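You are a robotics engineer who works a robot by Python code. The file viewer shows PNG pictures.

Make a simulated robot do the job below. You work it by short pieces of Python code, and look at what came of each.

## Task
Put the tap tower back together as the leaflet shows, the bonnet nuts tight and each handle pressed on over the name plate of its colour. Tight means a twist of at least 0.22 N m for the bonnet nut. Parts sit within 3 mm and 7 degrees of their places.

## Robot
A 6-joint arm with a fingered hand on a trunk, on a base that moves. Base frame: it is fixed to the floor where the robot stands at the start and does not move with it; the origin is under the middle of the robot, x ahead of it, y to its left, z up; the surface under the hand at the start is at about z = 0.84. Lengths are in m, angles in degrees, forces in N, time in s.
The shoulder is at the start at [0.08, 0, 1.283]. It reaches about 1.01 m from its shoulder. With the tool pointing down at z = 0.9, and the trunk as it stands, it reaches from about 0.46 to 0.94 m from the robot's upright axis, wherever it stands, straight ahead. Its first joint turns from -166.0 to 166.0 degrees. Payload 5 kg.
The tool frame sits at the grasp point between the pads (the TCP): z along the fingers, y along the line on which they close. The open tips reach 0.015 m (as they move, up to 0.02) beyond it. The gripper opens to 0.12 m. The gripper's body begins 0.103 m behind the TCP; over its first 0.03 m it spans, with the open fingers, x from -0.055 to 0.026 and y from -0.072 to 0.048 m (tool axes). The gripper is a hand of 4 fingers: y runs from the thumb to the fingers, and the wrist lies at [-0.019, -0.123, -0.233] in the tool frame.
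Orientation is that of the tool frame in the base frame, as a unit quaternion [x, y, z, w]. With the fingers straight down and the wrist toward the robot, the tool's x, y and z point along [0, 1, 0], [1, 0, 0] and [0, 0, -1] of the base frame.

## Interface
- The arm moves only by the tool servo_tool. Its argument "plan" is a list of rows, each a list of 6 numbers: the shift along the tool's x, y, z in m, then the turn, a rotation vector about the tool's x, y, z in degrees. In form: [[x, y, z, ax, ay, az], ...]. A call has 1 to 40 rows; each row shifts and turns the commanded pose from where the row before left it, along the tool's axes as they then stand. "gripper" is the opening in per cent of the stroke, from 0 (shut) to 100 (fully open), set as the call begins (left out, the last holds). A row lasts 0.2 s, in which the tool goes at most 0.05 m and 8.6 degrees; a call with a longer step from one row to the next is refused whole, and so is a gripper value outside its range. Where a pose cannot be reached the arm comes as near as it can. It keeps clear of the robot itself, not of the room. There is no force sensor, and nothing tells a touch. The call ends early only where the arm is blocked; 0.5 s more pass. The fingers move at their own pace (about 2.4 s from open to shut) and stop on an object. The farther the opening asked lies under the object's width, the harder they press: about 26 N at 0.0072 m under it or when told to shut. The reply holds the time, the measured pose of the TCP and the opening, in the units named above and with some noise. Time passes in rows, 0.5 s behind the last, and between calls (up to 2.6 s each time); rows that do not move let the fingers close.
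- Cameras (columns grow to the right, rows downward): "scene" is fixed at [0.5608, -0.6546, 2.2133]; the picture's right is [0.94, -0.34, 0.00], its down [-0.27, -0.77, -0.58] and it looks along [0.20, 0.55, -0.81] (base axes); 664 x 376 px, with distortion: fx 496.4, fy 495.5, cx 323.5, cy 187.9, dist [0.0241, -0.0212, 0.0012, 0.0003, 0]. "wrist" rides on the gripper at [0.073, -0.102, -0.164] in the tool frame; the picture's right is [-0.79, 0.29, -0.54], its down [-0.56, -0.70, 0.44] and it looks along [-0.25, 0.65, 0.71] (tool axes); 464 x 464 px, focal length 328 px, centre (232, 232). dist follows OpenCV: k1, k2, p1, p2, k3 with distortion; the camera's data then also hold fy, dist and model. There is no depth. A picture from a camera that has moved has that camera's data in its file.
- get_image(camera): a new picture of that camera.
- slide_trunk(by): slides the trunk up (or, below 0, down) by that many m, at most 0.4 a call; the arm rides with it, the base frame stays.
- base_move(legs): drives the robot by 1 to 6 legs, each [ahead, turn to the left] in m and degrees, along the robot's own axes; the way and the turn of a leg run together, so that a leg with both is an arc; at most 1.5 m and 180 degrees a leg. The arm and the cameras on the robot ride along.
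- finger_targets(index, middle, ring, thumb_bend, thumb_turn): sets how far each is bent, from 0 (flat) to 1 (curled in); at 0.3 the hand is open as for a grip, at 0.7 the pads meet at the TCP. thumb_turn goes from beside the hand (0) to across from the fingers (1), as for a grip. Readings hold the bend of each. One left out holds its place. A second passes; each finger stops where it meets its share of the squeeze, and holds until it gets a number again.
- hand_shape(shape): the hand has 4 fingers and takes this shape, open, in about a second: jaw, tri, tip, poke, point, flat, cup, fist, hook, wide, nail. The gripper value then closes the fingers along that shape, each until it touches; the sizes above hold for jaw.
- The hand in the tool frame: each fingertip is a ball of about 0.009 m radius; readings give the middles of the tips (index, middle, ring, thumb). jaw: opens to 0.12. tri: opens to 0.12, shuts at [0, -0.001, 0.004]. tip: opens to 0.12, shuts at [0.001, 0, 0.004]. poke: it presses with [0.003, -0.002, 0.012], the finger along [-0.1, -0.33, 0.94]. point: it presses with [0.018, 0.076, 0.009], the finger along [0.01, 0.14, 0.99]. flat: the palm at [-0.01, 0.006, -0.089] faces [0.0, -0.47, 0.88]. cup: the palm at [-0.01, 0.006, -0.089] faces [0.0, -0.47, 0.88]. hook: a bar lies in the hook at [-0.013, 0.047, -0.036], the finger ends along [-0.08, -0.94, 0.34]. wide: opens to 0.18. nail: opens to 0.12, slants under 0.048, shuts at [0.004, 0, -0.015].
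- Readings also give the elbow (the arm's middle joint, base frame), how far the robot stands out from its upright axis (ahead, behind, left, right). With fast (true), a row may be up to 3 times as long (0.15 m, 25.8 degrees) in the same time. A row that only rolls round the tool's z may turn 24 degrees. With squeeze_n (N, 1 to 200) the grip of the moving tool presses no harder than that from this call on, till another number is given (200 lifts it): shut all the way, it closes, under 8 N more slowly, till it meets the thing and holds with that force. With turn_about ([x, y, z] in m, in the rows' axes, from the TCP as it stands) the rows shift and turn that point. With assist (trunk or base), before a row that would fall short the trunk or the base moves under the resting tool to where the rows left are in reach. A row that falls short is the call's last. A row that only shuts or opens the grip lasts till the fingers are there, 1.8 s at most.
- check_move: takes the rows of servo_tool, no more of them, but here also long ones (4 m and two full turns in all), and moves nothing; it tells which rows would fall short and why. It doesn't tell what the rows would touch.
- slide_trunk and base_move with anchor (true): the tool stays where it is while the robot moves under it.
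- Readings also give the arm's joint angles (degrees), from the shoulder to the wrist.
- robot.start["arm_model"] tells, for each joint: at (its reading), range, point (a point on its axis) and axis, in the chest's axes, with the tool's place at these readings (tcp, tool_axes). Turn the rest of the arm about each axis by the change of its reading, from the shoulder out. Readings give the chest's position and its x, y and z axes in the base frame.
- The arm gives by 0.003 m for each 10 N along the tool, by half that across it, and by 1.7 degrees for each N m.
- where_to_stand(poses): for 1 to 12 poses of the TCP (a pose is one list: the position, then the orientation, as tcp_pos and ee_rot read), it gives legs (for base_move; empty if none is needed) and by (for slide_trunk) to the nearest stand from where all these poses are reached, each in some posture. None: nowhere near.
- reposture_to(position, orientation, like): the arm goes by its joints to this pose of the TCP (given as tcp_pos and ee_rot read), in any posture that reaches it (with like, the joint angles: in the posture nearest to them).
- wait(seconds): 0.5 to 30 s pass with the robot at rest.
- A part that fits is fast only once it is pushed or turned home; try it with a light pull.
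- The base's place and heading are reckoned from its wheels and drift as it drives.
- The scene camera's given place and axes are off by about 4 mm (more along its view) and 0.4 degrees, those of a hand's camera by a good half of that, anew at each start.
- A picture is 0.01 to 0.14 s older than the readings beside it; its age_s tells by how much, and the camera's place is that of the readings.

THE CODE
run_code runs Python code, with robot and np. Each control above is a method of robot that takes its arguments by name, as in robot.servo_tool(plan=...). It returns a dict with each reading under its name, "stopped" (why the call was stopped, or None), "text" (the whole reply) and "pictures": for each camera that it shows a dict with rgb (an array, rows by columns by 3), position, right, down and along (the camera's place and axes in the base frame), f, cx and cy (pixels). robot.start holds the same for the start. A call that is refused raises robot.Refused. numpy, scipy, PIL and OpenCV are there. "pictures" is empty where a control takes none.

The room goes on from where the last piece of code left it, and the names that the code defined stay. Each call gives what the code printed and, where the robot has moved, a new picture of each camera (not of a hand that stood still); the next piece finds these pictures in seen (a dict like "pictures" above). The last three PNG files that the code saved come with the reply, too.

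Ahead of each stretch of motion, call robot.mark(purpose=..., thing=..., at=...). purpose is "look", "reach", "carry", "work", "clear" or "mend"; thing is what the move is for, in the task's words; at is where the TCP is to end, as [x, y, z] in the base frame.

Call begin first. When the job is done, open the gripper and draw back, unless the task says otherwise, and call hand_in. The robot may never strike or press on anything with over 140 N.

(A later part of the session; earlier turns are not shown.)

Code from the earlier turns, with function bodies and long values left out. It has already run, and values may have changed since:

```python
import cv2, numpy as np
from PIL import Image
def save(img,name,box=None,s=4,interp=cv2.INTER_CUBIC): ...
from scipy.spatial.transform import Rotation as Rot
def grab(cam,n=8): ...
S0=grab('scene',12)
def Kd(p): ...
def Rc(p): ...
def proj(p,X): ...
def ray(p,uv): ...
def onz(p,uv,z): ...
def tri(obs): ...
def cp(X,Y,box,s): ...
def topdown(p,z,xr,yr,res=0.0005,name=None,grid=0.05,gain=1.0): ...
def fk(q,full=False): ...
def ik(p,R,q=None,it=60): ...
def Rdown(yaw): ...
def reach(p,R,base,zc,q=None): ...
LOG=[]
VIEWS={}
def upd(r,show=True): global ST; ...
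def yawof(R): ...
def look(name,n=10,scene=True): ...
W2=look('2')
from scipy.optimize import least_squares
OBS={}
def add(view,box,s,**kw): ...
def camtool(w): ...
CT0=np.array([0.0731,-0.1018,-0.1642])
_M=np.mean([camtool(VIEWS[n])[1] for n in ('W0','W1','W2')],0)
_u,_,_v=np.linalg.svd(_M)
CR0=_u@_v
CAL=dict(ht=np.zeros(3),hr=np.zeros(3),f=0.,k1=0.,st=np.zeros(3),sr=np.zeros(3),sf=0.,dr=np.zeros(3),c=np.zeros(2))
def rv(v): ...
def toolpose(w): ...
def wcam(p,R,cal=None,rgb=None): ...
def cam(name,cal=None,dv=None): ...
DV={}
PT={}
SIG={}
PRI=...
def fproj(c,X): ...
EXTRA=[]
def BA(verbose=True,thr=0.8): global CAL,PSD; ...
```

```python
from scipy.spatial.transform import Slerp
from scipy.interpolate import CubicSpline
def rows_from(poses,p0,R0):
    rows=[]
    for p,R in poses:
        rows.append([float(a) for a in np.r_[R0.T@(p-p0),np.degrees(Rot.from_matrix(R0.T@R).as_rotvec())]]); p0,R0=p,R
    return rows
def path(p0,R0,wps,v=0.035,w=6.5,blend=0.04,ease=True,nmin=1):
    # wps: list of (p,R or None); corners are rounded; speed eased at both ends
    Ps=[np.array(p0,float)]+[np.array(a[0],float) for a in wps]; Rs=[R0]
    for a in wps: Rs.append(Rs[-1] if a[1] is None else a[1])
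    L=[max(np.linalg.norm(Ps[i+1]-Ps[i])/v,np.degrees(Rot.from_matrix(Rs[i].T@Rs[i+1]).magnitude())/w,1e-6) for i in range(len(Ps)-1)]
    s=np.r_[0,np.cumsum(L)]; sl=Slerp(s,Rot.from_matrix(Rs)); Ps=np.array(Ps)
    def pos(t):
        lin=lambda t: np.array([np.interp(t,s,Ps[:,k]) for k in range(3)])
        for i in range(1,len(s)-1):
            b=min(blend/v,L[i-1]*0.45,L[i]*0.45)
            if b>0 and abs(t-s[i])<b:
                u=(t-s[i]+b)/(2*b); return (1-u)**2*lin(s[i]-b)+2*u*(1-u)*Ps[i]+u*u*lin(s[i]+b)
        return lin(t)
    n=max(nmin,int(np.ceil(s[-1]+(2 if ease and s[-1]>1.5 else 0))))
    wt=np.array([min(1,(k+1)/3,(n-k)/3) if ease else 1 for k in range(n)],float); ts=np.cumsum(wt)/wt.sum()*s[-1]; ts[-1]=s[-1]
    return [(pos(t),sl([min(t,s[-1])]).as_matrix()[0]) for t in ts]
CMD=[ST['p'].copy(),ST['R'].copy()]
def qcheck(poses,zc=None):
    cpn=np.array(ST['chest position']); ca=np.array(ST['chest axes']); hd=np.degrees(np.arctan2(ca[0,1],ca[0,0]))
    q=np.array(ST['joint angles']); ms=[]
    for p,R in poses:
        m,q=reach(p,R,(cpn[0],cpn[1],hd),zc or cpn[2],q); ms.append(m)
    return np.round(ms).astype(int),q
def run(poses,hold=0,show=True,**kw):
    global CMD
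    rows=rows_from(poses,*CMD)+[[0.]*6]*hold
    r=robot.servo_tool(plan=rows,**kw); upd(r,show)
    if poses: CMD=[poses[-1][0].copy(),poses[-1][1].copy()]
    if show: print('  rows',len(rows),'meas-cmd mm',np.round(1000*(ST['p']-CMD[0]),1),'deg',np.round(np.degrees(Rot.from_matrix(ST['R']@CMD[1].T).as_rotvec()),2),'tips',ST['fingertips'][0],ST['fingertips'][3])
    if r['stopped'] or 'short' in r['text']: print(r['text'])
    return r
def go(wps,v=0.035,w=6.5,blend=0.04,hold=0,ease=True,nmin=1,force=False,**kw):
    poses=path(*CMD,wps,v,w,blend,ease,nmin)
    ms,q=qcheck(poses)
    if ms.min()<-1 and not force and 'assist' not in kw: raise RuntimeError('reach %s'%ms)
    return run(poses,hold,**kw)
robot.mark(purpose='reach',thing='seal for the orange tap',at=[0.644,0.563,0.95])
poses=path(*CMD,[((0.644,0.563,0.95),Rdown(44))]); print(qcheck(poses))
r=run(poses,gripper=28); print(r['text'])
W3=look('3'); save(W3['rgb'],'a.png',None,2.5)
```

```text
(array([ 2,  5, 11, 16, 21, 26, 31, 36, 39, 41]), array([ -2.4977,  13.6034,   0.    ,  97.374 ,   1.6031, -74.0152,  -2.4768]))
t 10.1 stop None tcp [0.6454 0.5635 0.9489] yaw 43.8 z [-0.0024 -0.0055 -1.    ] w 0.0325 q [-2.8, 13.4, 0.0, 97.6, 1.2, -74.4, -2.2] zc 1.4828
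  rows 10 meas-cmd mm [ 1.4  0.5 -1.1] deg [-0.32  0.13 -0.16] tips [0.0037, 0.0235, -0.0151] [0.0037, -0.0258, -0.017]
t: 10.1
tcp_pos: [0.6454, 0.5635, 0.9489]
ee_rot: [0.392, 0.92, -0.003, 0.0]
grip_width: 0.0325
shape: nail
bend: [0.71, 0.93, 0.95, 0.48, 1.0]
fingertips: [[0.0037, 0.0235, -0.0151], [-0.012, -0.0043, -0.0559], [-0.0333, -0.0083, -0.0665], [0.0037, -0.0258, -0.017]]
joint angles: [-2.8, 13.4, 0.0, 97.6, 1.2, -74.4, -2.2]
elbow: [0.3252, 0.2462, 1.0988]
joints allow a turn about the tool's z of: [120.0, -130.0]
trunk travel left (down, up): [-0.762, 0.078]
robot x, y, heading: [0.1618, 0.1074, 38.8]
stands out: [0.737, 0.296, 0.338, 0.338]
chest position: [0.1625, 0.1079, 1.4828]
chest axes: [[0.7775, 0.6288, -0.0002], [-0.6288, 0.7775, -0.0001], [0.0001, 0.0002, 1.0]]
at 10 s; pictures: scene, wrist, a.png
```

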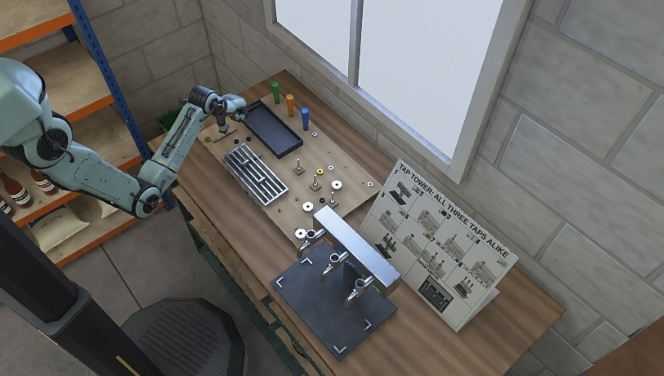

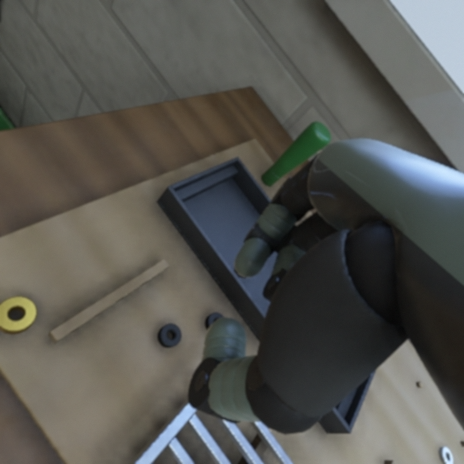

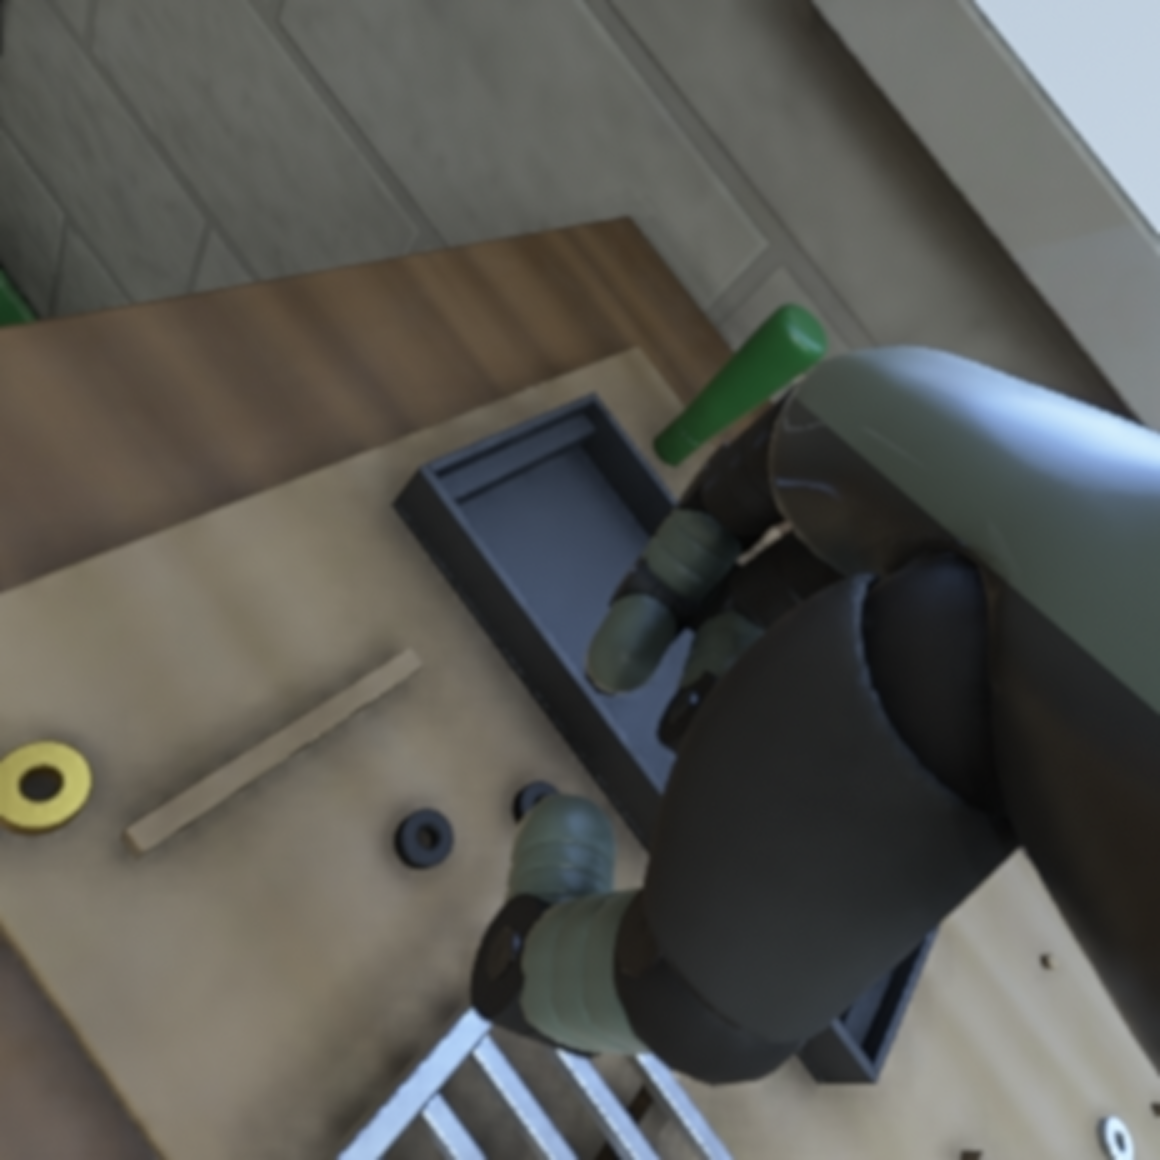

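```python
def over(c,name,box,s,pts=(),circs=(),gain=1.0,gamma=1.0,ret=False):
    x0,y0,x1,y1=box; im=cv2.resize(np.ascontiguousarray(c['rgb'][y0:y1,x0:x1]).astype(np.float32),None,fx=s,fy=s,interpolation=cv2.INTER_CUBIC)
    im=np.clip(255*(np.clip(im*gain,0,None)/255)**gamma,0,255).astype(np.uint8).copy()
    tp=lambda uv:((uv-np.array([x0,y0])+.5)*s-.5)
    cols=[(255,0,0),(0,255,0),(0,255,255),(255,255,0),(255,0,255)]
    for i,X in enumerate(pts):
        a=tp(fproj(c,X)[0]); cv2.drawMarker(im,(int(round(a[0])),int(round(a[1]))),cols[i%5],cv2.MARKER_CROSS,12,1)
    for i,cc in enumerate(circs):
        X,rad=cc[:2]; Rr=cc[2] if len(cc)>2 else np.eye(3)
        th=np.linspace(0,2*np.pi,72,endpoint=False); a=tp(fproj(c,np.array(X)+rad*np.c_[np.cos(th),np.sin(th),0*th]@Rr.T))
        for b in a: cv2.circle(im,(int(round(b[0])),int(round(b[1]))),1,cols[i%5],-1)
    if name: Image.fromarray(im).save(name)
    if ret: return im
def tipsw(st=None):
    st=st or ST; return [st['p']+st['R']@np.array(t) for t in st['fingertips']]
c=cam('W3'); T=tipsw()
over(c,'a.png',(140,230,280,370),8,pts=[PT['sealA'],T[0],T[3]],circs=[(PT['sealA'],0.0095)],gain=1.3,gamma=0.8)
over(c,'b.png',(0,100,340,464),3,gain=1.2)
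```

```text
at 10 s; pictures: a.png, b.png
```

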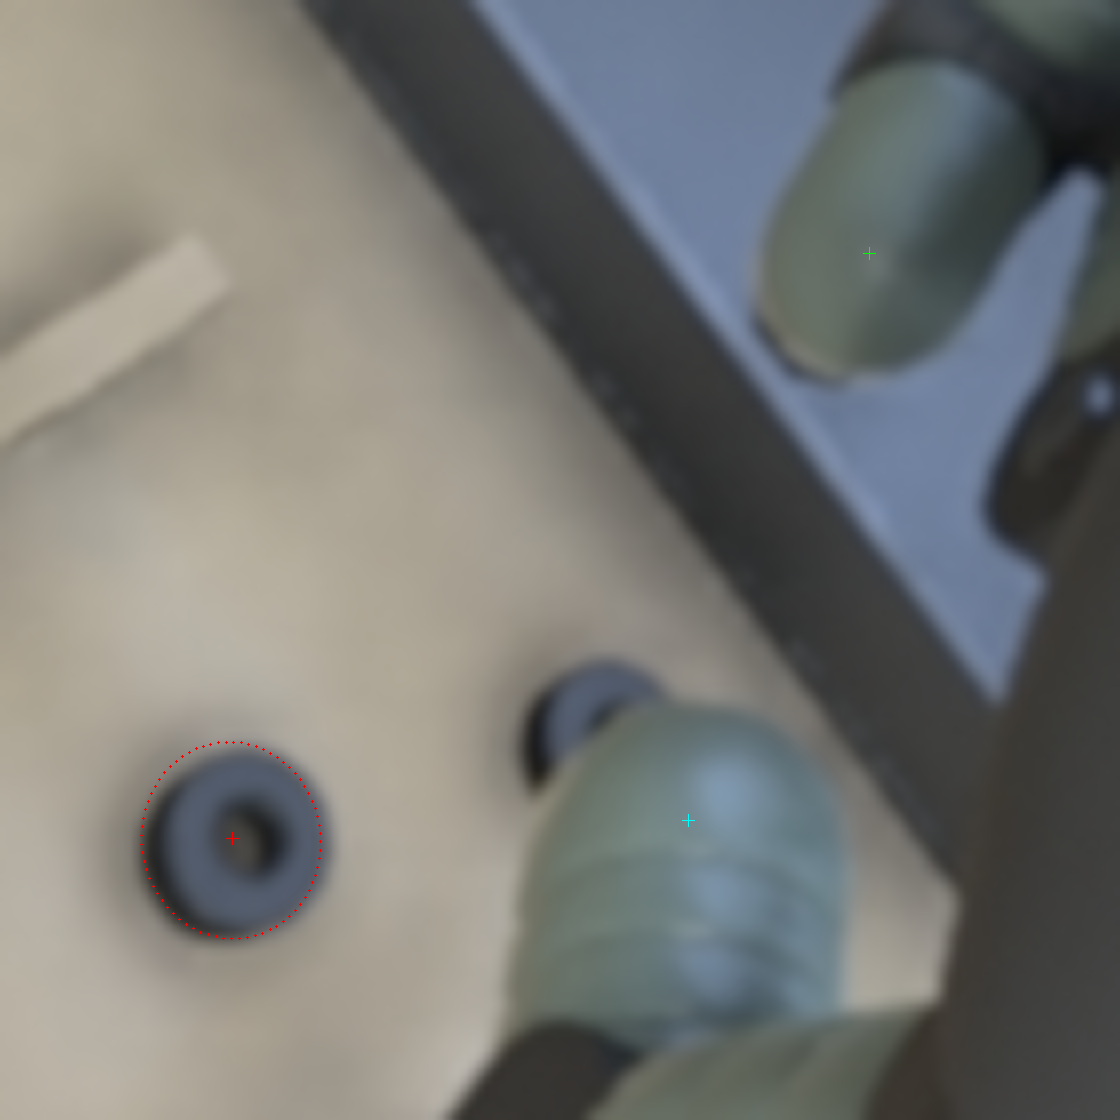

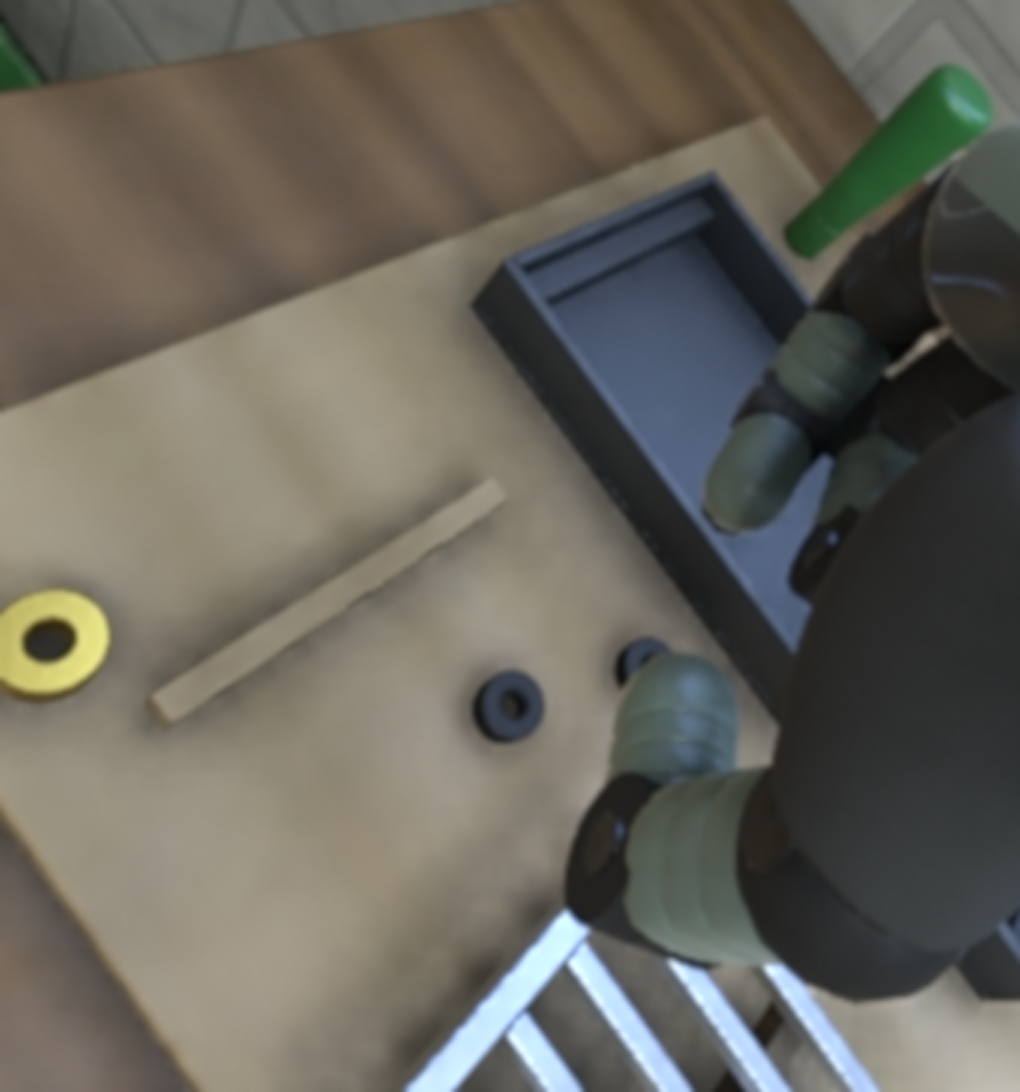

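```python
add('W3',(140,230),8,sealA=(236,843))
add('W3',(0,100),3,brassF=(49,639),trBL=(715,171),trFL=(505,260),gtop=(964,98),grBL=(568,909),st1a=(506,494),bdBL=(766,116))
add('W3',(0,0),2.5,wash3=(1116,1139),trFR=(875,1080))
add('W2',(0,140),4,trFL=(233,243),st1a=(233,438),bdBL=(566,65))
SIG[('W2','trFR')]=SIG[('W3','trFR')]=0.8
import re,inspect
VSC={'W2':4.0,'W1':2.0}
TIPOBS=[]
def tipres(cal,pt):
    out=[]
    for X,uv,s in TIPOBS: out+=list((fproj(wcam(np.zeros(3),np.eye(3),cal),X)[0]-uv)/s)
    return np.array(out)
TIPOBS.append((np.array([0.0037,0.0235,-0.0151]),np.array(cp(873,264,(140,230),8)),1.0))
EXTRA[:]=[tipres]
def BA(verbose=True,thr=0.9):
    global CAL,PSD
    names=sorted({k for v,k in OBS if sum(1 for vv,kk in OBS if kk==k)>=2})
    views=sorted({v for v,k in OBS if k in names}); wv=[v for v in views if v[0]=='W']
    for k in names:
        if k not in PT: PT[k]=tri([(cam(v),uv) for (v,kk),uv in OBS.items() if kk==k])[0]
    keys=list(PRI); sz=[np.size(CAL[k]) for k in keys]
    dsc=lambda v: np.r_[[0.0003]*3,[0.0009]*3]*VSC.get(v,1)
    def unpack(x):
        i=0;cal={}
        for k,n in zip(keys,sz):
            cal[k]=x[i:i+n]*PRI[k] if n>1 else x[i]*PRI[k]; i+=n
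        dv={}
        for v in wv: dv[v]=x[i:i+6]*dsc(v); i+=6
        return cal,dv,{k:PT[k]+0.001*x[i+3*j:i+3*j+3] for j,k in enumerate(names)},i
    byv={v:[k for (vv,k) in OBS if vv==v and k in names] for v in views}
    ob={v:np.array([OBS[(v,k)] for k in byv[v]]) for v in views}
    sg={v:np.array([SIG.get((v,k),0.25 if v[0]=='S' else 0.5) for k in byv[v]])[:,None] for v in views}
    def res(x,raw=False):
        cal,dv,pt,n=unpack(x); out=[x[:n]]; rw={}
        for v in views:
            c=cam(v,cal,dv.get(v)); ks=byv[v]
            e=fproj(c,np.array([pt[k] for k in ks]))-ob[v]
            if raw:
                for k,ee in zip(ks,e): rw[(v,k)]=ee
            e=e/sg[v]; e=e/(1+(e/2.5)**2)**0.25
            out.append(e.ravel())
        for fn in EXTRA: out.append(np.atleast_1d(fn(cal,pt)))
        return rw if raw else np.concatenate(out)
    x=np.r_[np.concatenate([np.atleast_1d(CAL[k]/PRI[k]) for k in keys]),np.concatenate([DV.get(v,np.zeros(6))/dsc(v) for v in wv]),np.zeros(3*len(names))]
    for it in range(12):
        r0=res(x); J=np.array([(res(x+1e-4*e)-r0)/1e-4 for e in np.eye(len(x))]).T
        Hs=J.T@J+1e-6*np.eye(len(x)); dx=-np.linalg.solve(Hs,J.T@r0); a=1
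        while a>0.01 and np.sum(res(x+a*dx)**2)>np.sum(r0**2): a/=2
        x=x+a*dx
        if np.abs(a*dx).max()<0.02: break
    cal,dv,pt,n=unpack(x); rw=res(x,True)
    C=np.sqrt(np.diag(np.linalg.inv(Hs))); csd,_,_,_=unpack(C)
    CAL=cal; DV.update(dv); PT.update(pt)
    PSD={k:C[n+3*j:n+3*j+3] for j,k in enumerate(names)}
    if verbose:
        for k in keys: print(k,np.round(cal[k],4),'+-',np.round(csd[k],4))
        print('rms %.2f'%np.sqrt(np.mean([e@e/2 for e in rw.values()])),{k:np.round(e,1).tolist() for k,e in rw.items() if np.abs(e).max()>thr})
BA()
for k in PT: print(k,PT[k],PSD[k].round(1))
```

```text
ht [ 0.0009  0.0018 -0.0009] +- [0.0012 0.0016 0.0019]
hr [-0.0026  0.0045  0.0049] +- [0.0035 0.0034 0.0029]
f 0.0031 +- 0.0061
k1 0.0162 +- 0.0071
st [-0.0043 -0.0061 -0.0042] +- [0.0049 0.0045 0.0048]
sr [-0.0035  0.0099 -0.0064] +- [0.0022 0.0031 0.0043]
sf 0.0009 +- 0.004
dr [-0.0013  0.0014 -0.0065] +- [0.0022 0.0033 0.0039]
c [-0.0849 -1.1408] +- [0.8914 0.8723]
rms 9.34 {('S0', 'grBL'): [-0.1, 1.8], ('S0', 'plBL'): [0.2, -1.4], ('W1', 'Lfl'): [-0.5, -1.3], ('W1', 'plBL'): [-1.0, 1.4], ('W2', 'wash3'): [26.1, 19.3], ('W2', 'trFR'): [1.2, -1.3], ('W2', 'grBL'): [-3.9, 1.4], ('W3', 'grBL'): [21.7, -36.8], ('W3', 'wash3'): [-0.0, -98.2], ('W3', 'trFR'): [-0.9, 1.1]}
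Lbl [0.732  0.0353 0.8602] [3.1 2.4 3.1]
Lbr [ 0.8357 -0.2257  0.8648] [3.9 3.3 3.6]
Lfl [ 0.6196 -0.0108  0.8581] [3.  2.5 3.4]
brassT [0.8486 0.1425 0.8673] [4.  2.5 3.8]
grBL [0.6624 0.53   0.8758] [2.3 1.8 4.3]
grFL [0.5728 0.4933 0.8828] [2.1 1.3 3.5]
gtop [0.8362 0.7049 0.9569] [2.7 1.6 2.7]
lev1 [0.8728 0.1936 0.9232] [3.  2.4 3.3]
nutA [0.738  0.114  0.8764] [2.9 2.3 3. ]
nutB [0.7919 0.2016 0.8761] [2.8 2.2 3. ]
nutC [0.9098 0.2516 0.8776] [3.2 2.5 3.7]
otop [0.8663 0.6207 0.9588] [2.7 1.9 3.1]
plBL [0.8049 0.078  0.8584] [3.2 2.5 3.1]
plFL [ 0.6039 -0.0035  0.8485] [3.  2.4 3.5]
sealA [0.6414 0.5632 0.8667] [2.2 0.9 3.1]
sealB [0.6852 0.5601 0.8657] [2.4 1.5 3.6]
sealC [0.8453 0.2164 0.8646] [2.9 2.1 3. ]
tap1 [ 0.7362 -0.0136  1.0765] [2.8 2.4 2.2]
tap2 [ 0.7698 -0.1006  1.0767] [3.  2.7 2.3]
trBL [0.7721 0.7178 0.89  ] [2.6 1.8 3. ]
trBR [0.8631 0.4694 0.8849] [2.7 1.7 3.2]
trFR [0.7626 0.434  0.8876] [2.4 1.3 2.7]
wash1 [1.0175 0.222  0.8657] [3.5 2.5 3.5]
wash3 [0.8974 0.4443 0.9299] [2.8 2.  2.7]
bdBL [0.8544 0.7744 0.8593] [4.1 3.  4.1]
brassF [0.5475 0.6084 0.8661] [1.9 1.3 4. ]
st1a [0.6561 0.617  0.8742] [2.6 1.4 4. ]
trFL [0.6744 0.6855 0.8862] [2.8 2.1 3.9]
at 10 s; pictures: none, as the robot has not moved
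```

```python
OBS[('W3','wash2')]=OBS.pop(('W3','wash3')); OBS.pop(('W3','grBL')); 
for k in('wash3','grBL'): PT.pop(k)
BA()
for k in PT: print(k,PT[k],PSD[k].round(1))
```

```text
ht [ 0.0012  0.0017 -0.0005] +- [0.0012 0.0016 0.0019]
hr [-0.0023  0.0006  0.004 ] +- [0.0035 0.0034 0.0028]
f 0.0049 +- 0.0061
k1 0.0097 +- 0.0068
st [-0.0041 -0.0062 -0.0023] +- [0.0049 0.0045 0.0048]
sr [-0.003   0.0087 -0.0055] +- [0.0022 0.003  0.004 ]
sf -0.0008 +- 0.004
dr [-0.0006  0.0008 -0.0058] +- [0.0022 0.0033 0.0038]
c [ 0.3217 -0.7756] +- [0.8914 0.8721]
rms 0.31 {('S0', 'plBL'): [0.2, -1.3], ('W1', 'Lfl'): [-0.5, -1.2], ('W1', 'plBL'): [-1.0, 1.5], ('W2', 'trFR'): [1.4, -0.3]}
Lbl [0.7341 0.0347 0.8593] [3.  2.4 3.1]
Lbr [ 0.8383 -0.2268  0.8639] [3.8 3.3 3.6]
Lfl [ 0.6213 -0.0113  0.8571] [2.9 2.4 3.4]
brassT [0.8511 0.1421 0.8666] [4.  2.5 3.8]
grFL [0.5743 0.4939 0.8819] [2.1 1.3 3.5]
gtop [0.838  0.7055 0.9566] [2.7 1.6 2.7]
lev1 [0.8752 0.1936 0.9225] [3.  2.4 3.3]
nutA [0.74   0.1137 0.8755] [2.8 2.3 3. ]
nutB [0.794  0.2017 0.8754] [2.8 2.2 3. ]
nutC [0.9124 0.2518 0.8768] [3.1 2.5 3.7]
otop [0.8685 0.6221 0.958 ] [2.7 1.9 3.1]
plBL [0.8071 0.0773 0.8576] [3.1 2.4 3.1]
plFL [ 0.6056 -0.004   0.8472] [2.8 2.4 3.4]
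sealA [0.6427 0.5636 0.8654] [2.2 1.  3. ]
sealB [0.6871 0.5609 0.8649] [2.3 1.5 3.6]
sealC [0.8476 0.2164 0.8639] [2.9 2.  3. ]
tap1 [ 0.7379 -0.014   1.0763] [2.7 2.4 2.2]
tap2 [ 0.7717 -0.1014  1.0769] [3.  2.7 2.3]
trBL [0.774  0.7187 0.8891] [2.6 1.8 2.9]
trBR [0.8656 0.4705 0.8838] [2.7 1.7 3.2]
trFR [0.764  0.4336 0.8874] [2.4 1.3 2.6]
wash1 [1.0207 0.2222 0.8649] [3.4 2.5 3.5]
bdBL [0.8564 0.7751 0.8588] [4.1 3.  4.1]
brassF [0.5479 0.6087 0.8657] [1.9 1.3 3.9]
st1a [0.6584 0.618  0.8711] [2.6 1.4 3.9]
trFL [0.6767 0.687  0.8837] [2.8 2.1 3.9]
grBL [0.6658 0.5285 0.8867] [2.2 1.4 3.4]
wash2 [0.9204 0.3346 0.8643] [2.9 2.1 3.1]
wash3 [0.9177 0.4992 0.8674] [2.9 1.9 3.3]
at 10 s; pictures: none, as the robot has not moved
```

```python
def tcp_for(X,R,off): return np.array(X,float)-R@np.array(off,float)
def sync():
    global CMD; CMD=[ST['p'].copy(),ST['R'].copy()]
sync()
R=Rdown(33); p=tcp_for([0.6427,0.5636,0.876],R,[0.0037,-0.001,0])
robot.mark(purpose='reach',thing='seal for the orange tap',at=[float(p[0]),float(p[1]),0.855])
go([(p,R)],v=0.025,hold=1)
W4=look('4'); c=cam('W4'); T=tipsw()
over(c,'a.png',(150,230,290,370),8,pts=[PT['sealA'],T[0],T[3]],circs=[(PT['sealA']+[0,0,0.003],0.009),(PT['sealA']-[0,0,0.003],0.009)],gain=1.3,gamma=0.8)
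save(W4['rgb'],'b.png',None,2.5)
```

```text
t 11.5 stop None tcp [0.6445 0.5621 0.8749] yaw 33.3 z [ 0.0046  0.0043 -1.    ] w 0.0323 q [-5.4, 11.1, 0.0, 88.1, -7.4, -62.6, 12.3] zc 1.4829
  rows 6 meas-cmd mm [-1.1  1.1 -1.1] deg [ 0.25 -0.26  0.28] tips [0.0042, 0.0256, -0.0139] [0.0033, -0.0275, -0.0158]
at 12 s; pictures: scene, wrist, a.png, b.png
```

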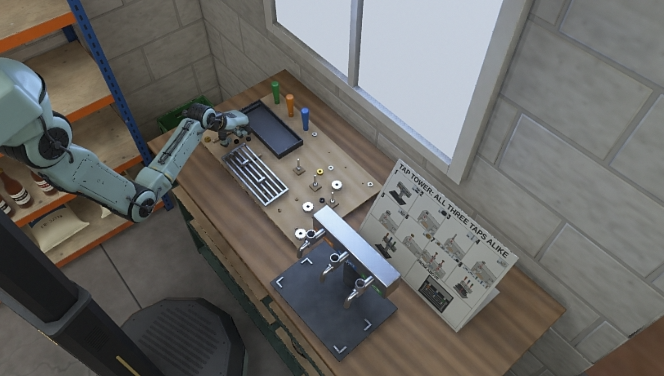

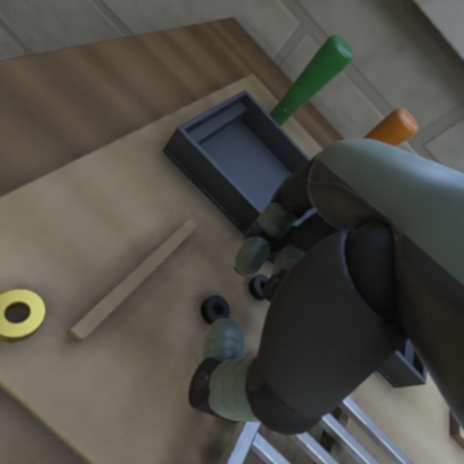

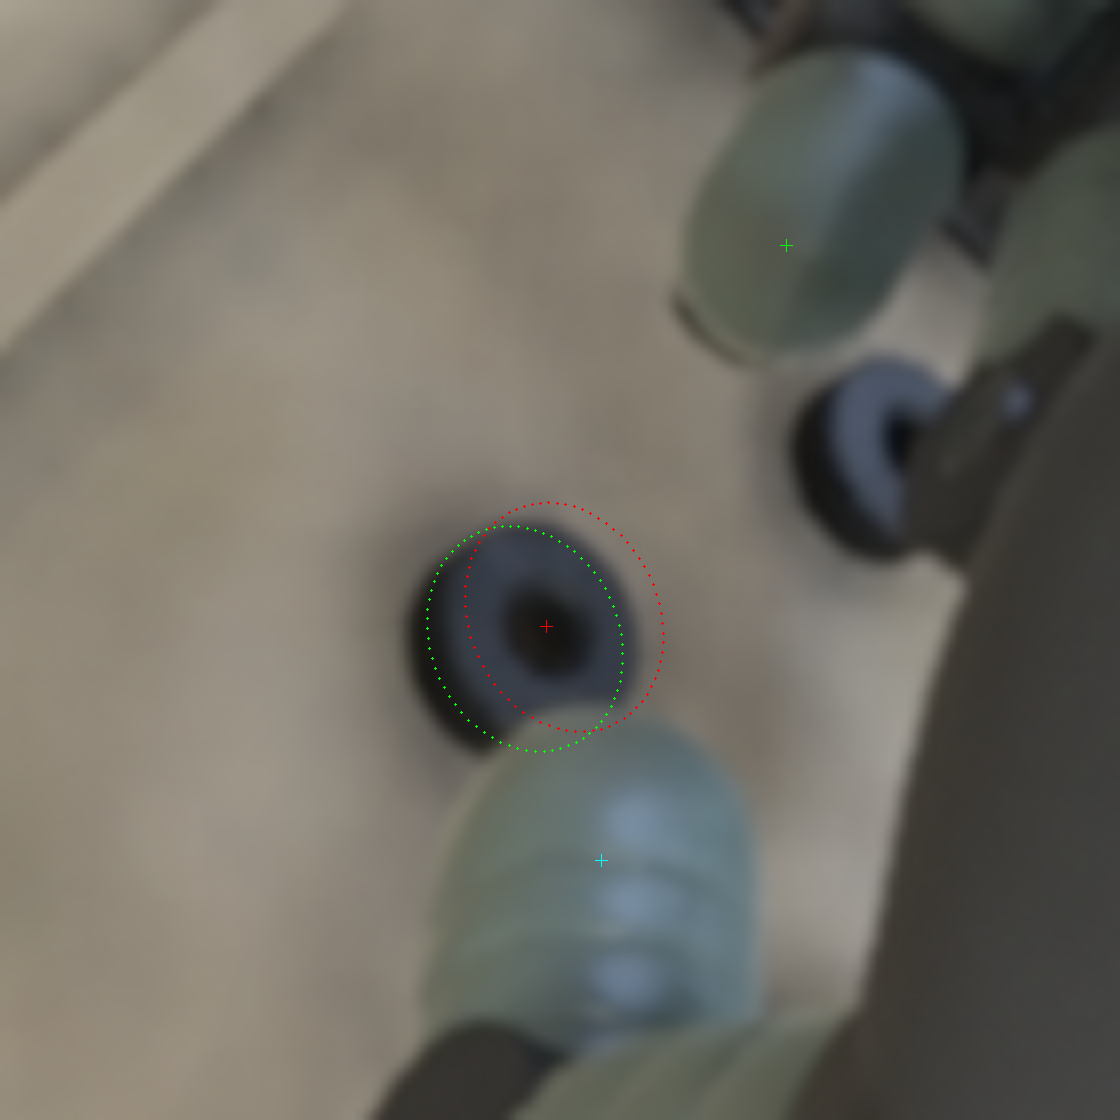

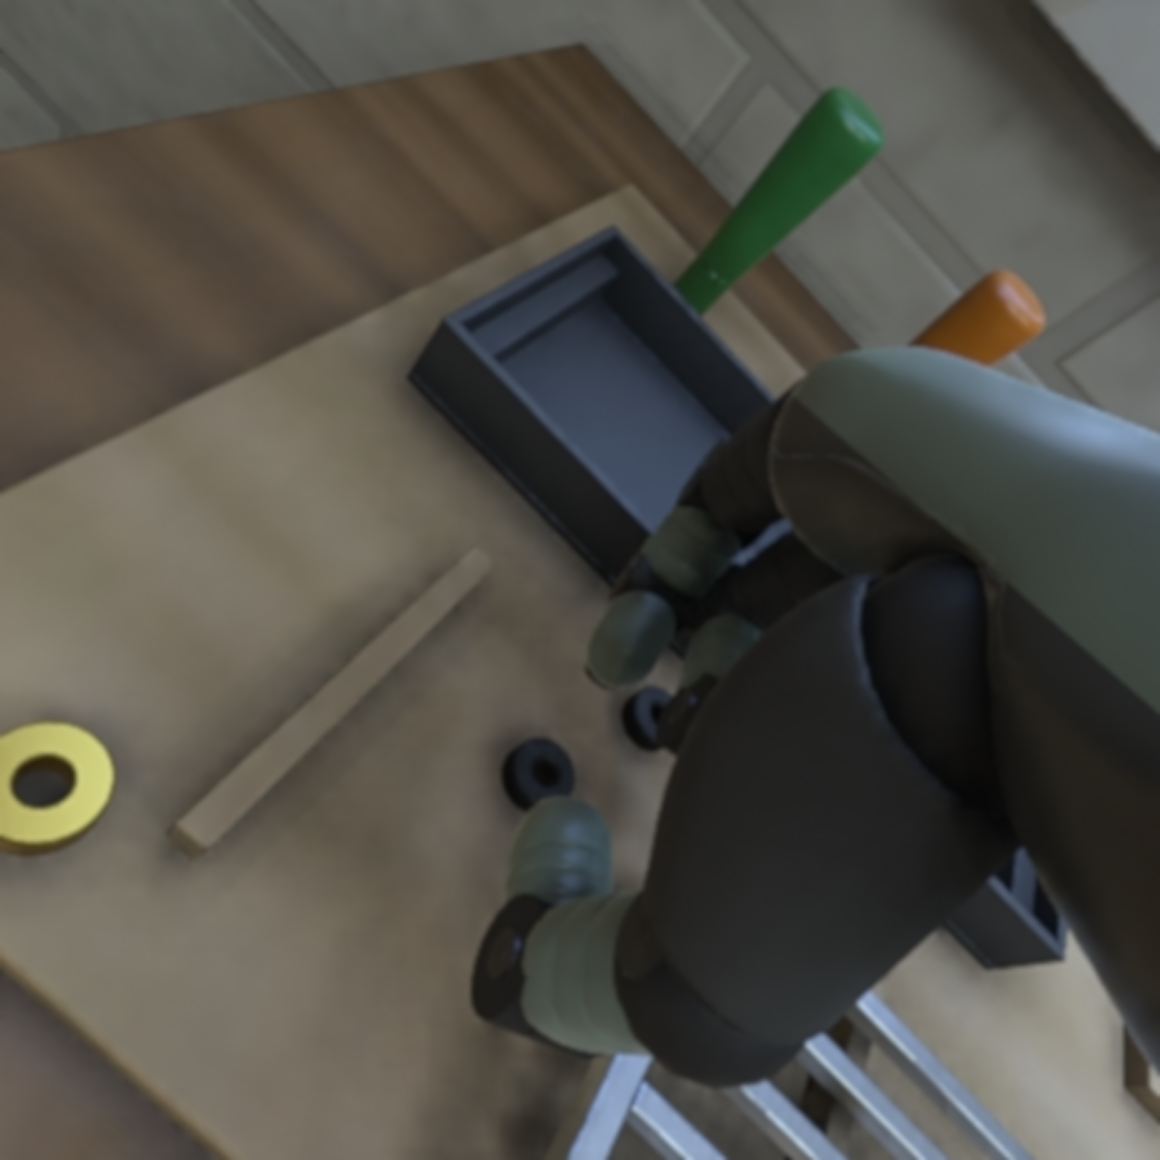

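```python
add('W4',(150,230),8,sealA=(523,640))
add('W4',(0,0),2.5,brassF=(43,780),trBL=(614,226),trFL=(446,319),bdBL=(632,183),st1a=(492,563),trFR=(1063,958))
SIG[('W4','trFR')]=1.0
TIPOBS[:]=[(np.array([0.0042,0.0256,-0.0139]),np.array(cp(793,248,(150,230),8)),1.0)]
BA()
for k in ('sealA','sealB','brassF','bdBL','tap1','trFL','trBL','trFR','trBR'): print(k,PT[k],PSD[k].round(1))
print({v:(DV[v]*1000).round(1) for v in DV})
print('seal in tool',ST['R'].T@(PT['sealA']-ST['p']))
```

```text
ht [ 0.0013  0.0028 -0.0002] +- [0.001  0.0015 0.0018]
hr [-0.0005  0.003   0.004 ] +- [0.0034 0.0032 0.0028]
f 0.0058 +- 0.0058
k1 0.0112 +- 0.0065
st [-0.0042 -0.0065 -0.0023] +- [0.0049 0.0045 0.0048]
sr [-0.0025  0.0083 -0.0051] +- [0.0022 0.0029 0.004 ]
sf -0.0011 +- 0.0039
dr [-0.001  -0.0008 -0.005 ] +- [0.0021 0.0032 0.0037]
c [ 0.6204 -0.81  ] +- [0.8774 0.8513]
rms 0.31 {('S0', 'plBL'): [0.2, -1.4], ('W1', 'Lfl'): [-0.4, -1.2], ('W1', 'plBL'): [-0.9, 1.4], ('W2', 'trFR'): [1.4, -0.2]}
sealA [0.6429 0.5643 0.8621] [1.7 0.7 2.2]
sealB [0.6875 0.5619 0.8618] [1.9 1.4 3.1]
brassF [0.5478 0.6099 0.8622] [1.6 1.  3.3]
bdBL [0.8561 0.7762 0.8565] [3.1 2.1 2.8]
tap1 [ 0.7382 -0.0146  1.075 ] [2.5 2.3 1.9]
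trFL [0.6759 0.6873 0.8832] [2.1 1.3 2.4]
trBL [0.775  0.7211 0.8853] [2.2 1.4 2.2]
trFR [0.7645 0.434  0.8849] [2.  1.2 2.1]
trBR [0.8663 0.4712 0.881 ] [2.3 1.6 2.8]
{'W0': array([-0. , -0.1,  0.1, -0.1,  0. , -0. ]), 'W1': array([ 0.1,  0.2, -0.2, -0.3, -0.1, -0.1]), 'W2': array([ 0.3, -0.1,  0.7,  2.4,  0.2, -0.4]), 'W3': array([-0.4,  0. , -0.2, -0.1,  0.2,  0.5]), 'W4': array([ 0.4,  0. ,  0.2, -0. , -0. , -0.3])}
seal in tool [ 0.0027 -0.0002  0.0128]
at 12 s; pictures: none, as the robot has not moved
```

```python
def rel(d,Rnew=None): return (CMD[0]+np.array(d,float), CMD[1] if Rnew is None else Rnew)
def aim(p,R=None):
    # commanded pose that brings the measured pose to p,R
    if R is None: return (CMD[0]+np.array(p)-ST['p'],CMD[1])
    return (CMD[0]+np.array(p)-ST['p'],R@ST['R'].T@CMD[1])
R=Rdown(33); p=tcp_for([PT['sealA'][0],PT['sealA'][1],0.8535],R,[0.0037,-0.001,0])
go([aim(p,R)],v=0.008,hold=1)
print(ST['fingertips'],ST['bend'])
W5=look('5',scene=False); c=cam('W5'); T=tipsw()
over(c,'a.png',(160,230,300,370),8,pts=[PT['sealA'],T[0],T[3]],circs=[(PT['sealA']+[0,0,0.003],0.009),(PT['sealA']-[0,0,0.003],0.009)],gain=1.3,gamma=0.8)
```

```text
t 12.8 stop None tcp [0.648  0.5616 0.854 ] yaw 32.9 z [-0.0043  0.0046 -1.    ] w 0.0323 q [-5.1, 11.4, 0.0, 84.4, -7.4, -59.6, 13.0] zc 1.4828
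  rows 6 meas-cmd mm [ 1.2  0.9 -0.6] deg [ 0.51 -0.02  0.15] tips [0.0042, 0.0256, -0.0139] [0.0033, -0.0275, -0.0158]
[[0.0042, 0.0256, -0.0139], [-0.012, -0.0043, -0.0559], [-0.0335, -0.0074, -0.0648], [0.0033, -0.0275, -0.0158]] [0.7, 0.93, 0.95, 0.48, 1.0]
at 13 s; pictures: scene, wrist, a.png
```

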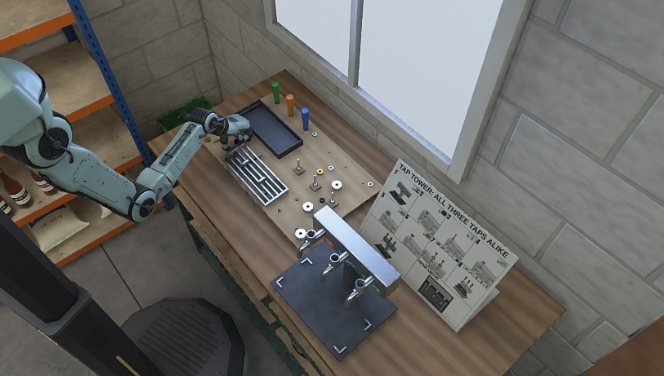

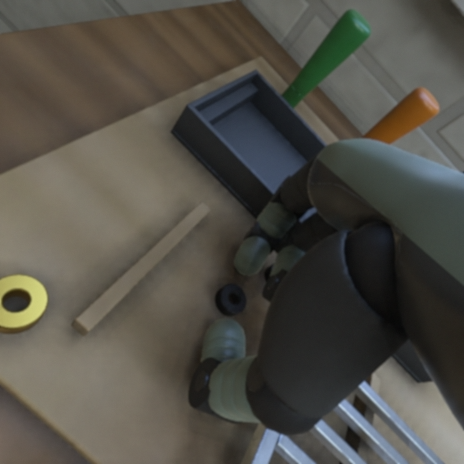

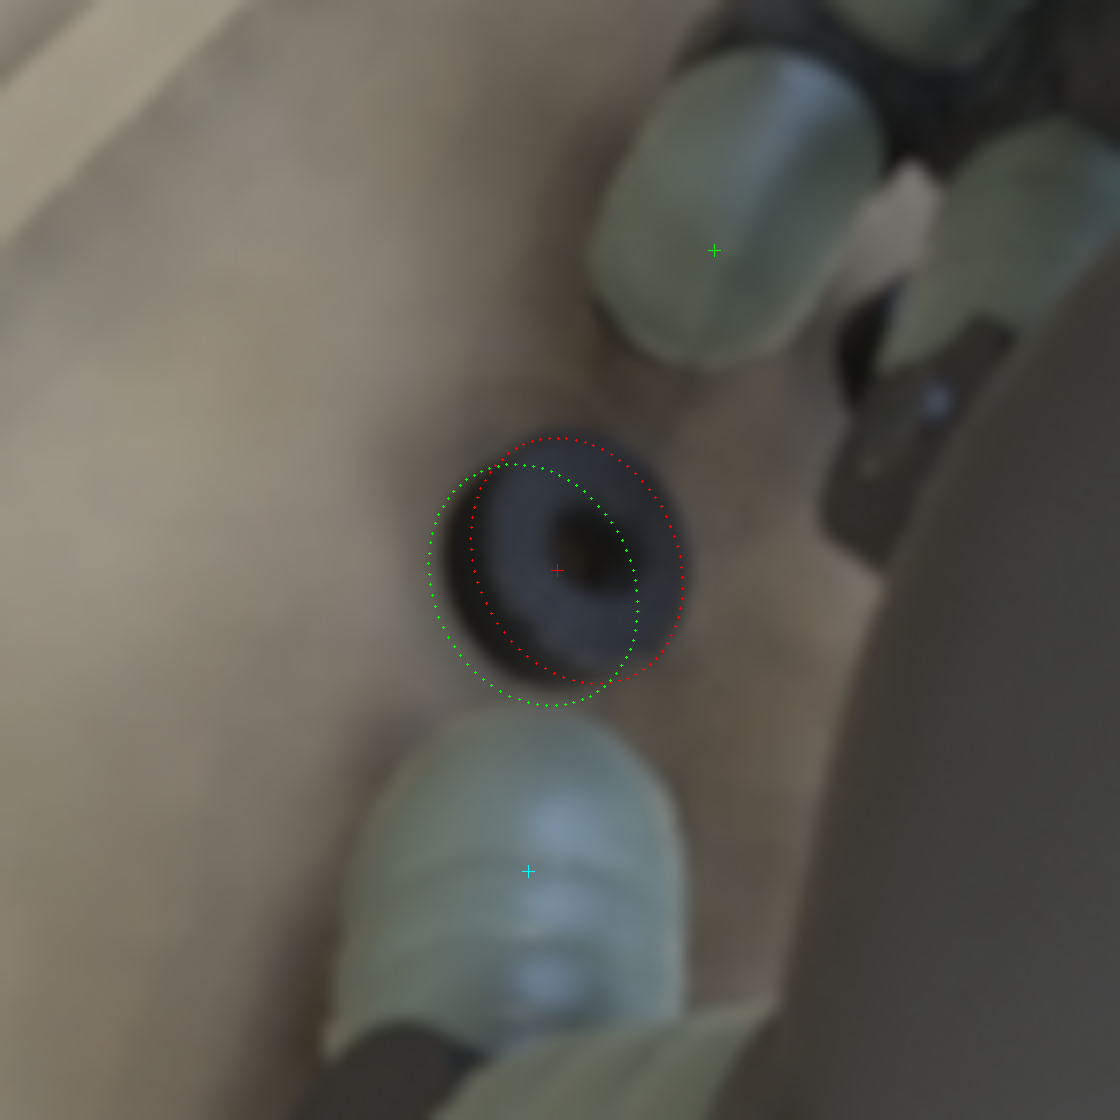

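```python
add('W5',(160,230),8,sealA=(568,558))
over(cam('W5'),'a.png',(0,30,300,350),4,gain=1.3,pts=[PT[k] for k in('brassF','trBL','trFL','bdBL','st1a')])
```

```text
at 13 s; pictures: a.png
```

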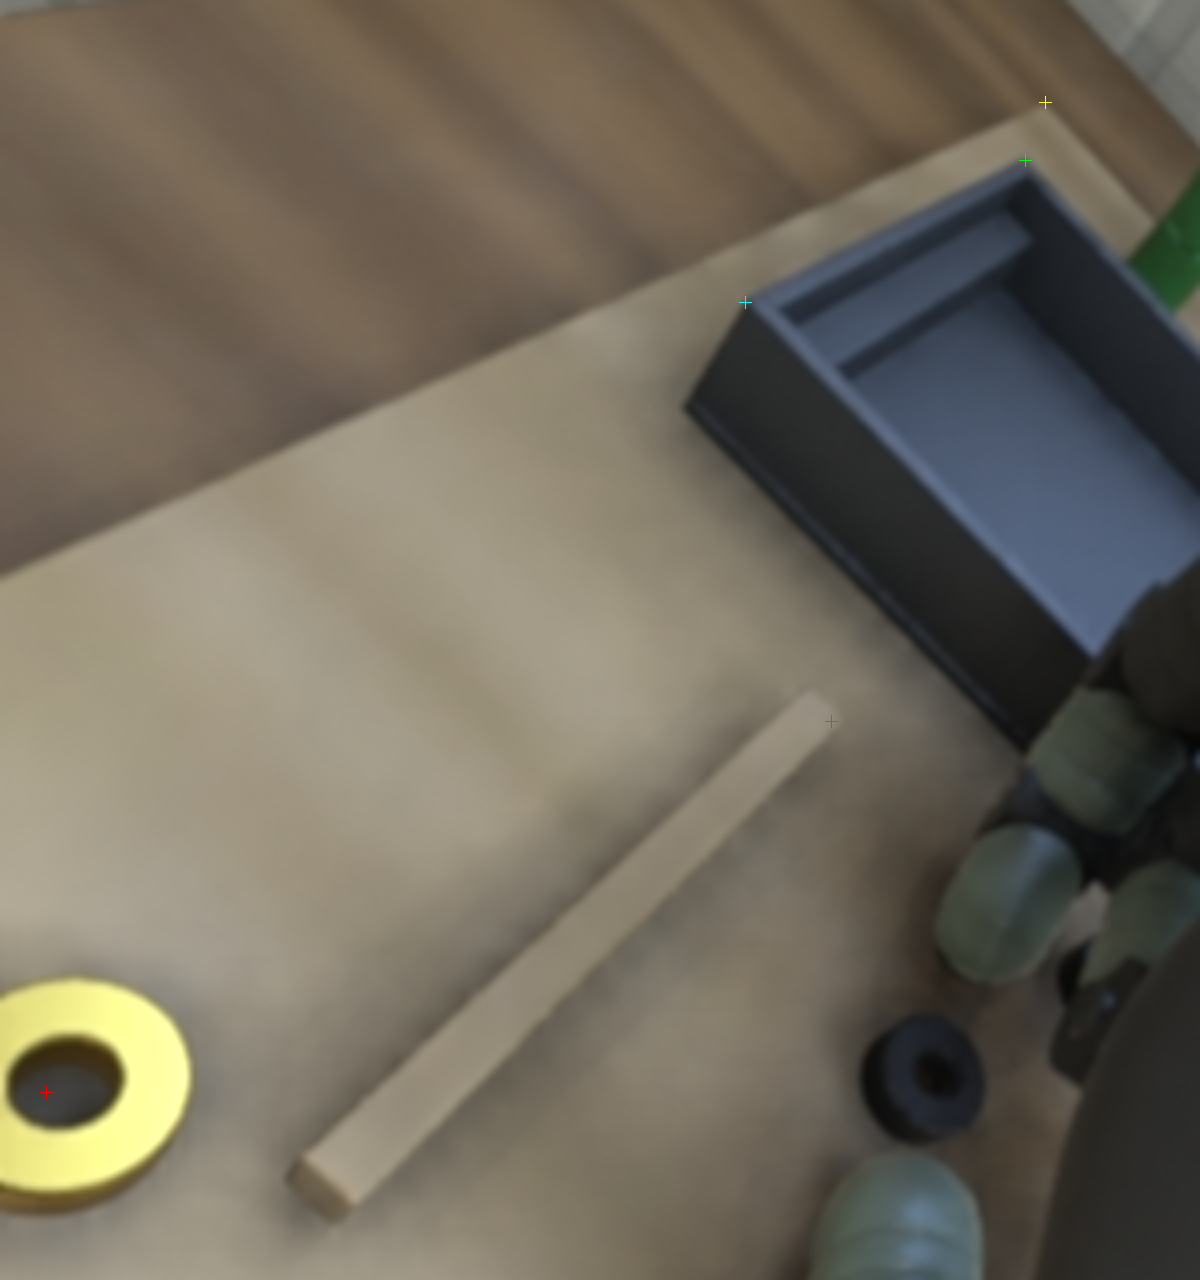

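```python
add('W5',(0,30),4,brassF=(65,1082),trBL=(1024,159),trFL=(747,298),bdBL=(1044,105),st1a=(839,718),st1b=(357,1204),trFLb=(683,406))
add('W4',(0,0),2.5,st1b=(203,847),trFLb=(407,376))
add('W3',(0,100),3,st1b=(174,721),trFLb=(470,304))
for v in ('W3','W4','W5'): VSC[v]=3
BA()
for v in ('W0','W1','W2','W3','W4','W5'):
    w=VIEWS[v]; st=w['st']; pn=st['p']+st['R']@CT0; Rn=(CR0@st['R'].T)
    p,R=w['tp']; pe=p+DV[v][:3]+rv(DV[v][3:])@R@CT0
    print(v,'reported-tcp',(1000*(w['position']-pn)).round(1),np.degrees(Rot.from_matrix(Rc(w).T@Rn).as_rotvec()).round(2),' est-tcp',(1000*(pe-pn)).round(1),np.degrees(Rot.from_matrix(rv(DV[v][3:])@R@st['R'].T).as_rotvec()).round(2))
for k in ('sealA','brassF','bdBL','trFLb','st1a','st1b'): print(k,PT[k],PSD[k].round(1))
# joint model against the readings
for st in LOG:
    p,R=fk(np.array(st['joint angles'])); ca=np.array(st['chest axes']).T
    print((1000*(np.array(st['chest position'])+ca@p-st['p'])).round(1),np.degrees(Rot.from_matrix(ca@R@st['R'].T).as_rotvec()).round(2))
```

```text
ht [ 0.0014  0.0019 -0.    ] +- [0.0011 0.0016 0.0019]
hr [-0.0025  0.001   0.0044] +- [0.0035 0.0033 0.0029]
f 0.0053 +- 0.0059
k1 0.0108 +- 0.0064
st [-0.0043 -0.0058 -0.0019] +- [0.0049 0.0045 0.0048]
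sr [-0.0027  0.0083 -0.0042] +- [0.0022 0.0029 0.0041]
sf -0.0009 +- 0.004
dr [-0.0006  0.0002 -0.0054] +- [0.0022 0.0032 0.0037]
c [ 0.4946 -0.6682] +- [0.8791 0.8561]
rms 0.31 {('S0', 'plBL'): [0.2, -1.4], ('W1', 'Lfl'): [-0.5, -1.2], ('W1', 'plBL'): [-0.9, 1.4], ('W2', 'trFR'): [1.4, -0.4]}
W0 reported-tcp [-0.9 -0.4  0.1] [ 0.01 -0.04  0.03]  est-tcp [-0.1 -0.1  0. ] [ 0.   -0.02  0.01]
W1 reported-tcp [ 1.5 -0.5 -0.5] [-0.    0.01 -0.06]  est-tcp [ 0.1  0.4 -0.2] [-0.01  0.04 -0.03]
W2 reported-tcp [-0.5  0.7  0.3] [-0.03  0.02  0.04]  est-tcp [ 0.2 -0.3  0.6] [0.1  0.07 0.03]
W3 reported-tcp [-0.4  0.8 -0.7] [-0.05 -0.08 -0.08]  est-tcp [-0.2  0.3 -0.8] [-0.06 -0.05  0.05]
W4 reported-tcp [ 1.1  1.5 -0.9] [ 0.   -0.04  0.04]  est-tcp [1.3 0.1 0.3] [-0.06  0.03  0.08]
W5 reported-tcp [-1.8  0.4  0.8] [ 0.05  0.03 -0.08]  est-tcp [-1.2 -0.2 -0. ] [ 0.1  -0.07 -0.11]
sealA [0.6426 0.5641 0.8634] [2.  0.8 2.4]
brassF [0.5478 0.609  0.8647] [1.9 1.2 3.5]
bdBL [0.8559 0.7761 0.8574] [3.3 2.2 3. ]
trFLb [0.6733 0.6857 0.8599] [2.7 1.8 3.1]
st1a [0.6578 0.6183 0.8703] [2.2 1.  2.5]
st1b [0.5673 0.5853 0.8625] [2.1 1.  4.7]
[-0.3  0.9  0.2] [ 0.07 -0.    0.04]
[-0.2  0.9  0.2] [ 0.07 -0.01  0.04]
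[-0.   1.4 -0.3] [0.09 0.01 0.04]
[-1.6  0.   1.1] [-0.01  0.02 -0.03]
[-0.9  0.8 -1.3] [-0.1   0.01  0.12]
[ 0.2  1.1 -0.1] [0.   0.07 0.05]
[-1.3  0.6  0.3] [ 0.01  0.06 -0.01]
at 13 s; pictures: none, as the robot has not moved
```

```python
go([rel([0,0,-0.002])],v=0.008,hold=0)
print(ST['fingertips'],ST['bend'])
W6=look('6',scene=False)
def camdiff(w):
    st=w['st']; pn=st['p']+st['R']@CT0; return (1000*(w['position']-pn)).round(1),np.degrees(Rot.from_matrix(Rc(w).T@CR0@st['R'].T).as_rotvec()).round(2)
print(camdiff(W6))
def gray(w): return cv2.cvtColor(w['rgb'].astype(np.float32),cv2.COLOR_RGB2GRAY)
def shift(wa,wb,uv,h=16):
    a=gray(wa);b=gray(wb); x,y=int(round(uv[0])),int(round(uv[1]))
    t=a[max(y-h,0):y+h,max(x-h,0):x+h]; M=np.array([[1,0,max(x-h,0)],[0,1,max(y-h,0)]],np.float32)
    cc,M2=cv2.findTransformECC(t,b,M.copy(),cv2.MOTION_TRANSLATION,(3,100,1e-5),None,1)
    return (M2-M)[:,2],cc
for k in ('sealA','brassF','trFL','st1b','trBL'):
    uv=OBS[('W5',k)]; c=cam('W5'); print(k,shift(W5,W6,uv),'pred',fproj(c,PT[k]+[0,0,0.002])[0]-fproj(c,PT[k])[0])
print('index',shift(W5,W6,(250,258)),'thumb',shift(W5,W6,(225,338)))
```

```text
t 13.5 stop None tcp [0.6462 0.5618 0.8528] yaw 32.9 z [-0.0081 -0.0024 -1.    ] w 0.0323 q [-5.2, 11.5, 0.0, 84.0, -7.7, -59.8, 13.1] zc 1.4828
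  rows 1 meas-cmd mm [-0.6  1.1  0.2] deg [0.11 0.2  0.15] tips [0.0042, 0.0256, -0.0139] [0.0033, -0.0275, -0.0158]
[[0.0042, 0.0256, -0.0139], [-0.012, -0.0043, -0.0559], [-0.0335, -0.0074, -0.0648], [0.0033, -0.0275, -0.0158]] [0.7, 0.93, 0.95, 0.48, 1.0]
(array([ 1.6,  0.4, -1. ]), array([-0.02, -0.05, -0.04]))
sealA (array([ 3.0791, -1.0884], dtype=float32), 0.9713972792020376) pred [ 1.8542 -1.0367]
brassF (array([ 2.0034, -1.3979], dtype=float32), 0.9981819809710658) pred [ 0.37   -1.5007]
trFL (array([ 3.0007, -3.2346], dtype=float32), 0.9929825660679329) pred [ 1.345  -2.2087]
st1b (array([ 2.5066, -1.0131], dtype=float32), 0.9929808044135785) pred [ 1.061  -1.0787]
trBL (array([ 3.1125, -3.1286], dtype=float32), 0.9968269674704248) pred [ 1.3573 -1.8409]
index (array([ 0.3785, -0.1918], dtype=float32), 0.9514727927751895) thumb (array([0.0532, 0.2669], dtype=float32), 0.9896309490505186)
at 13 s; pictures: scene, wrist
```

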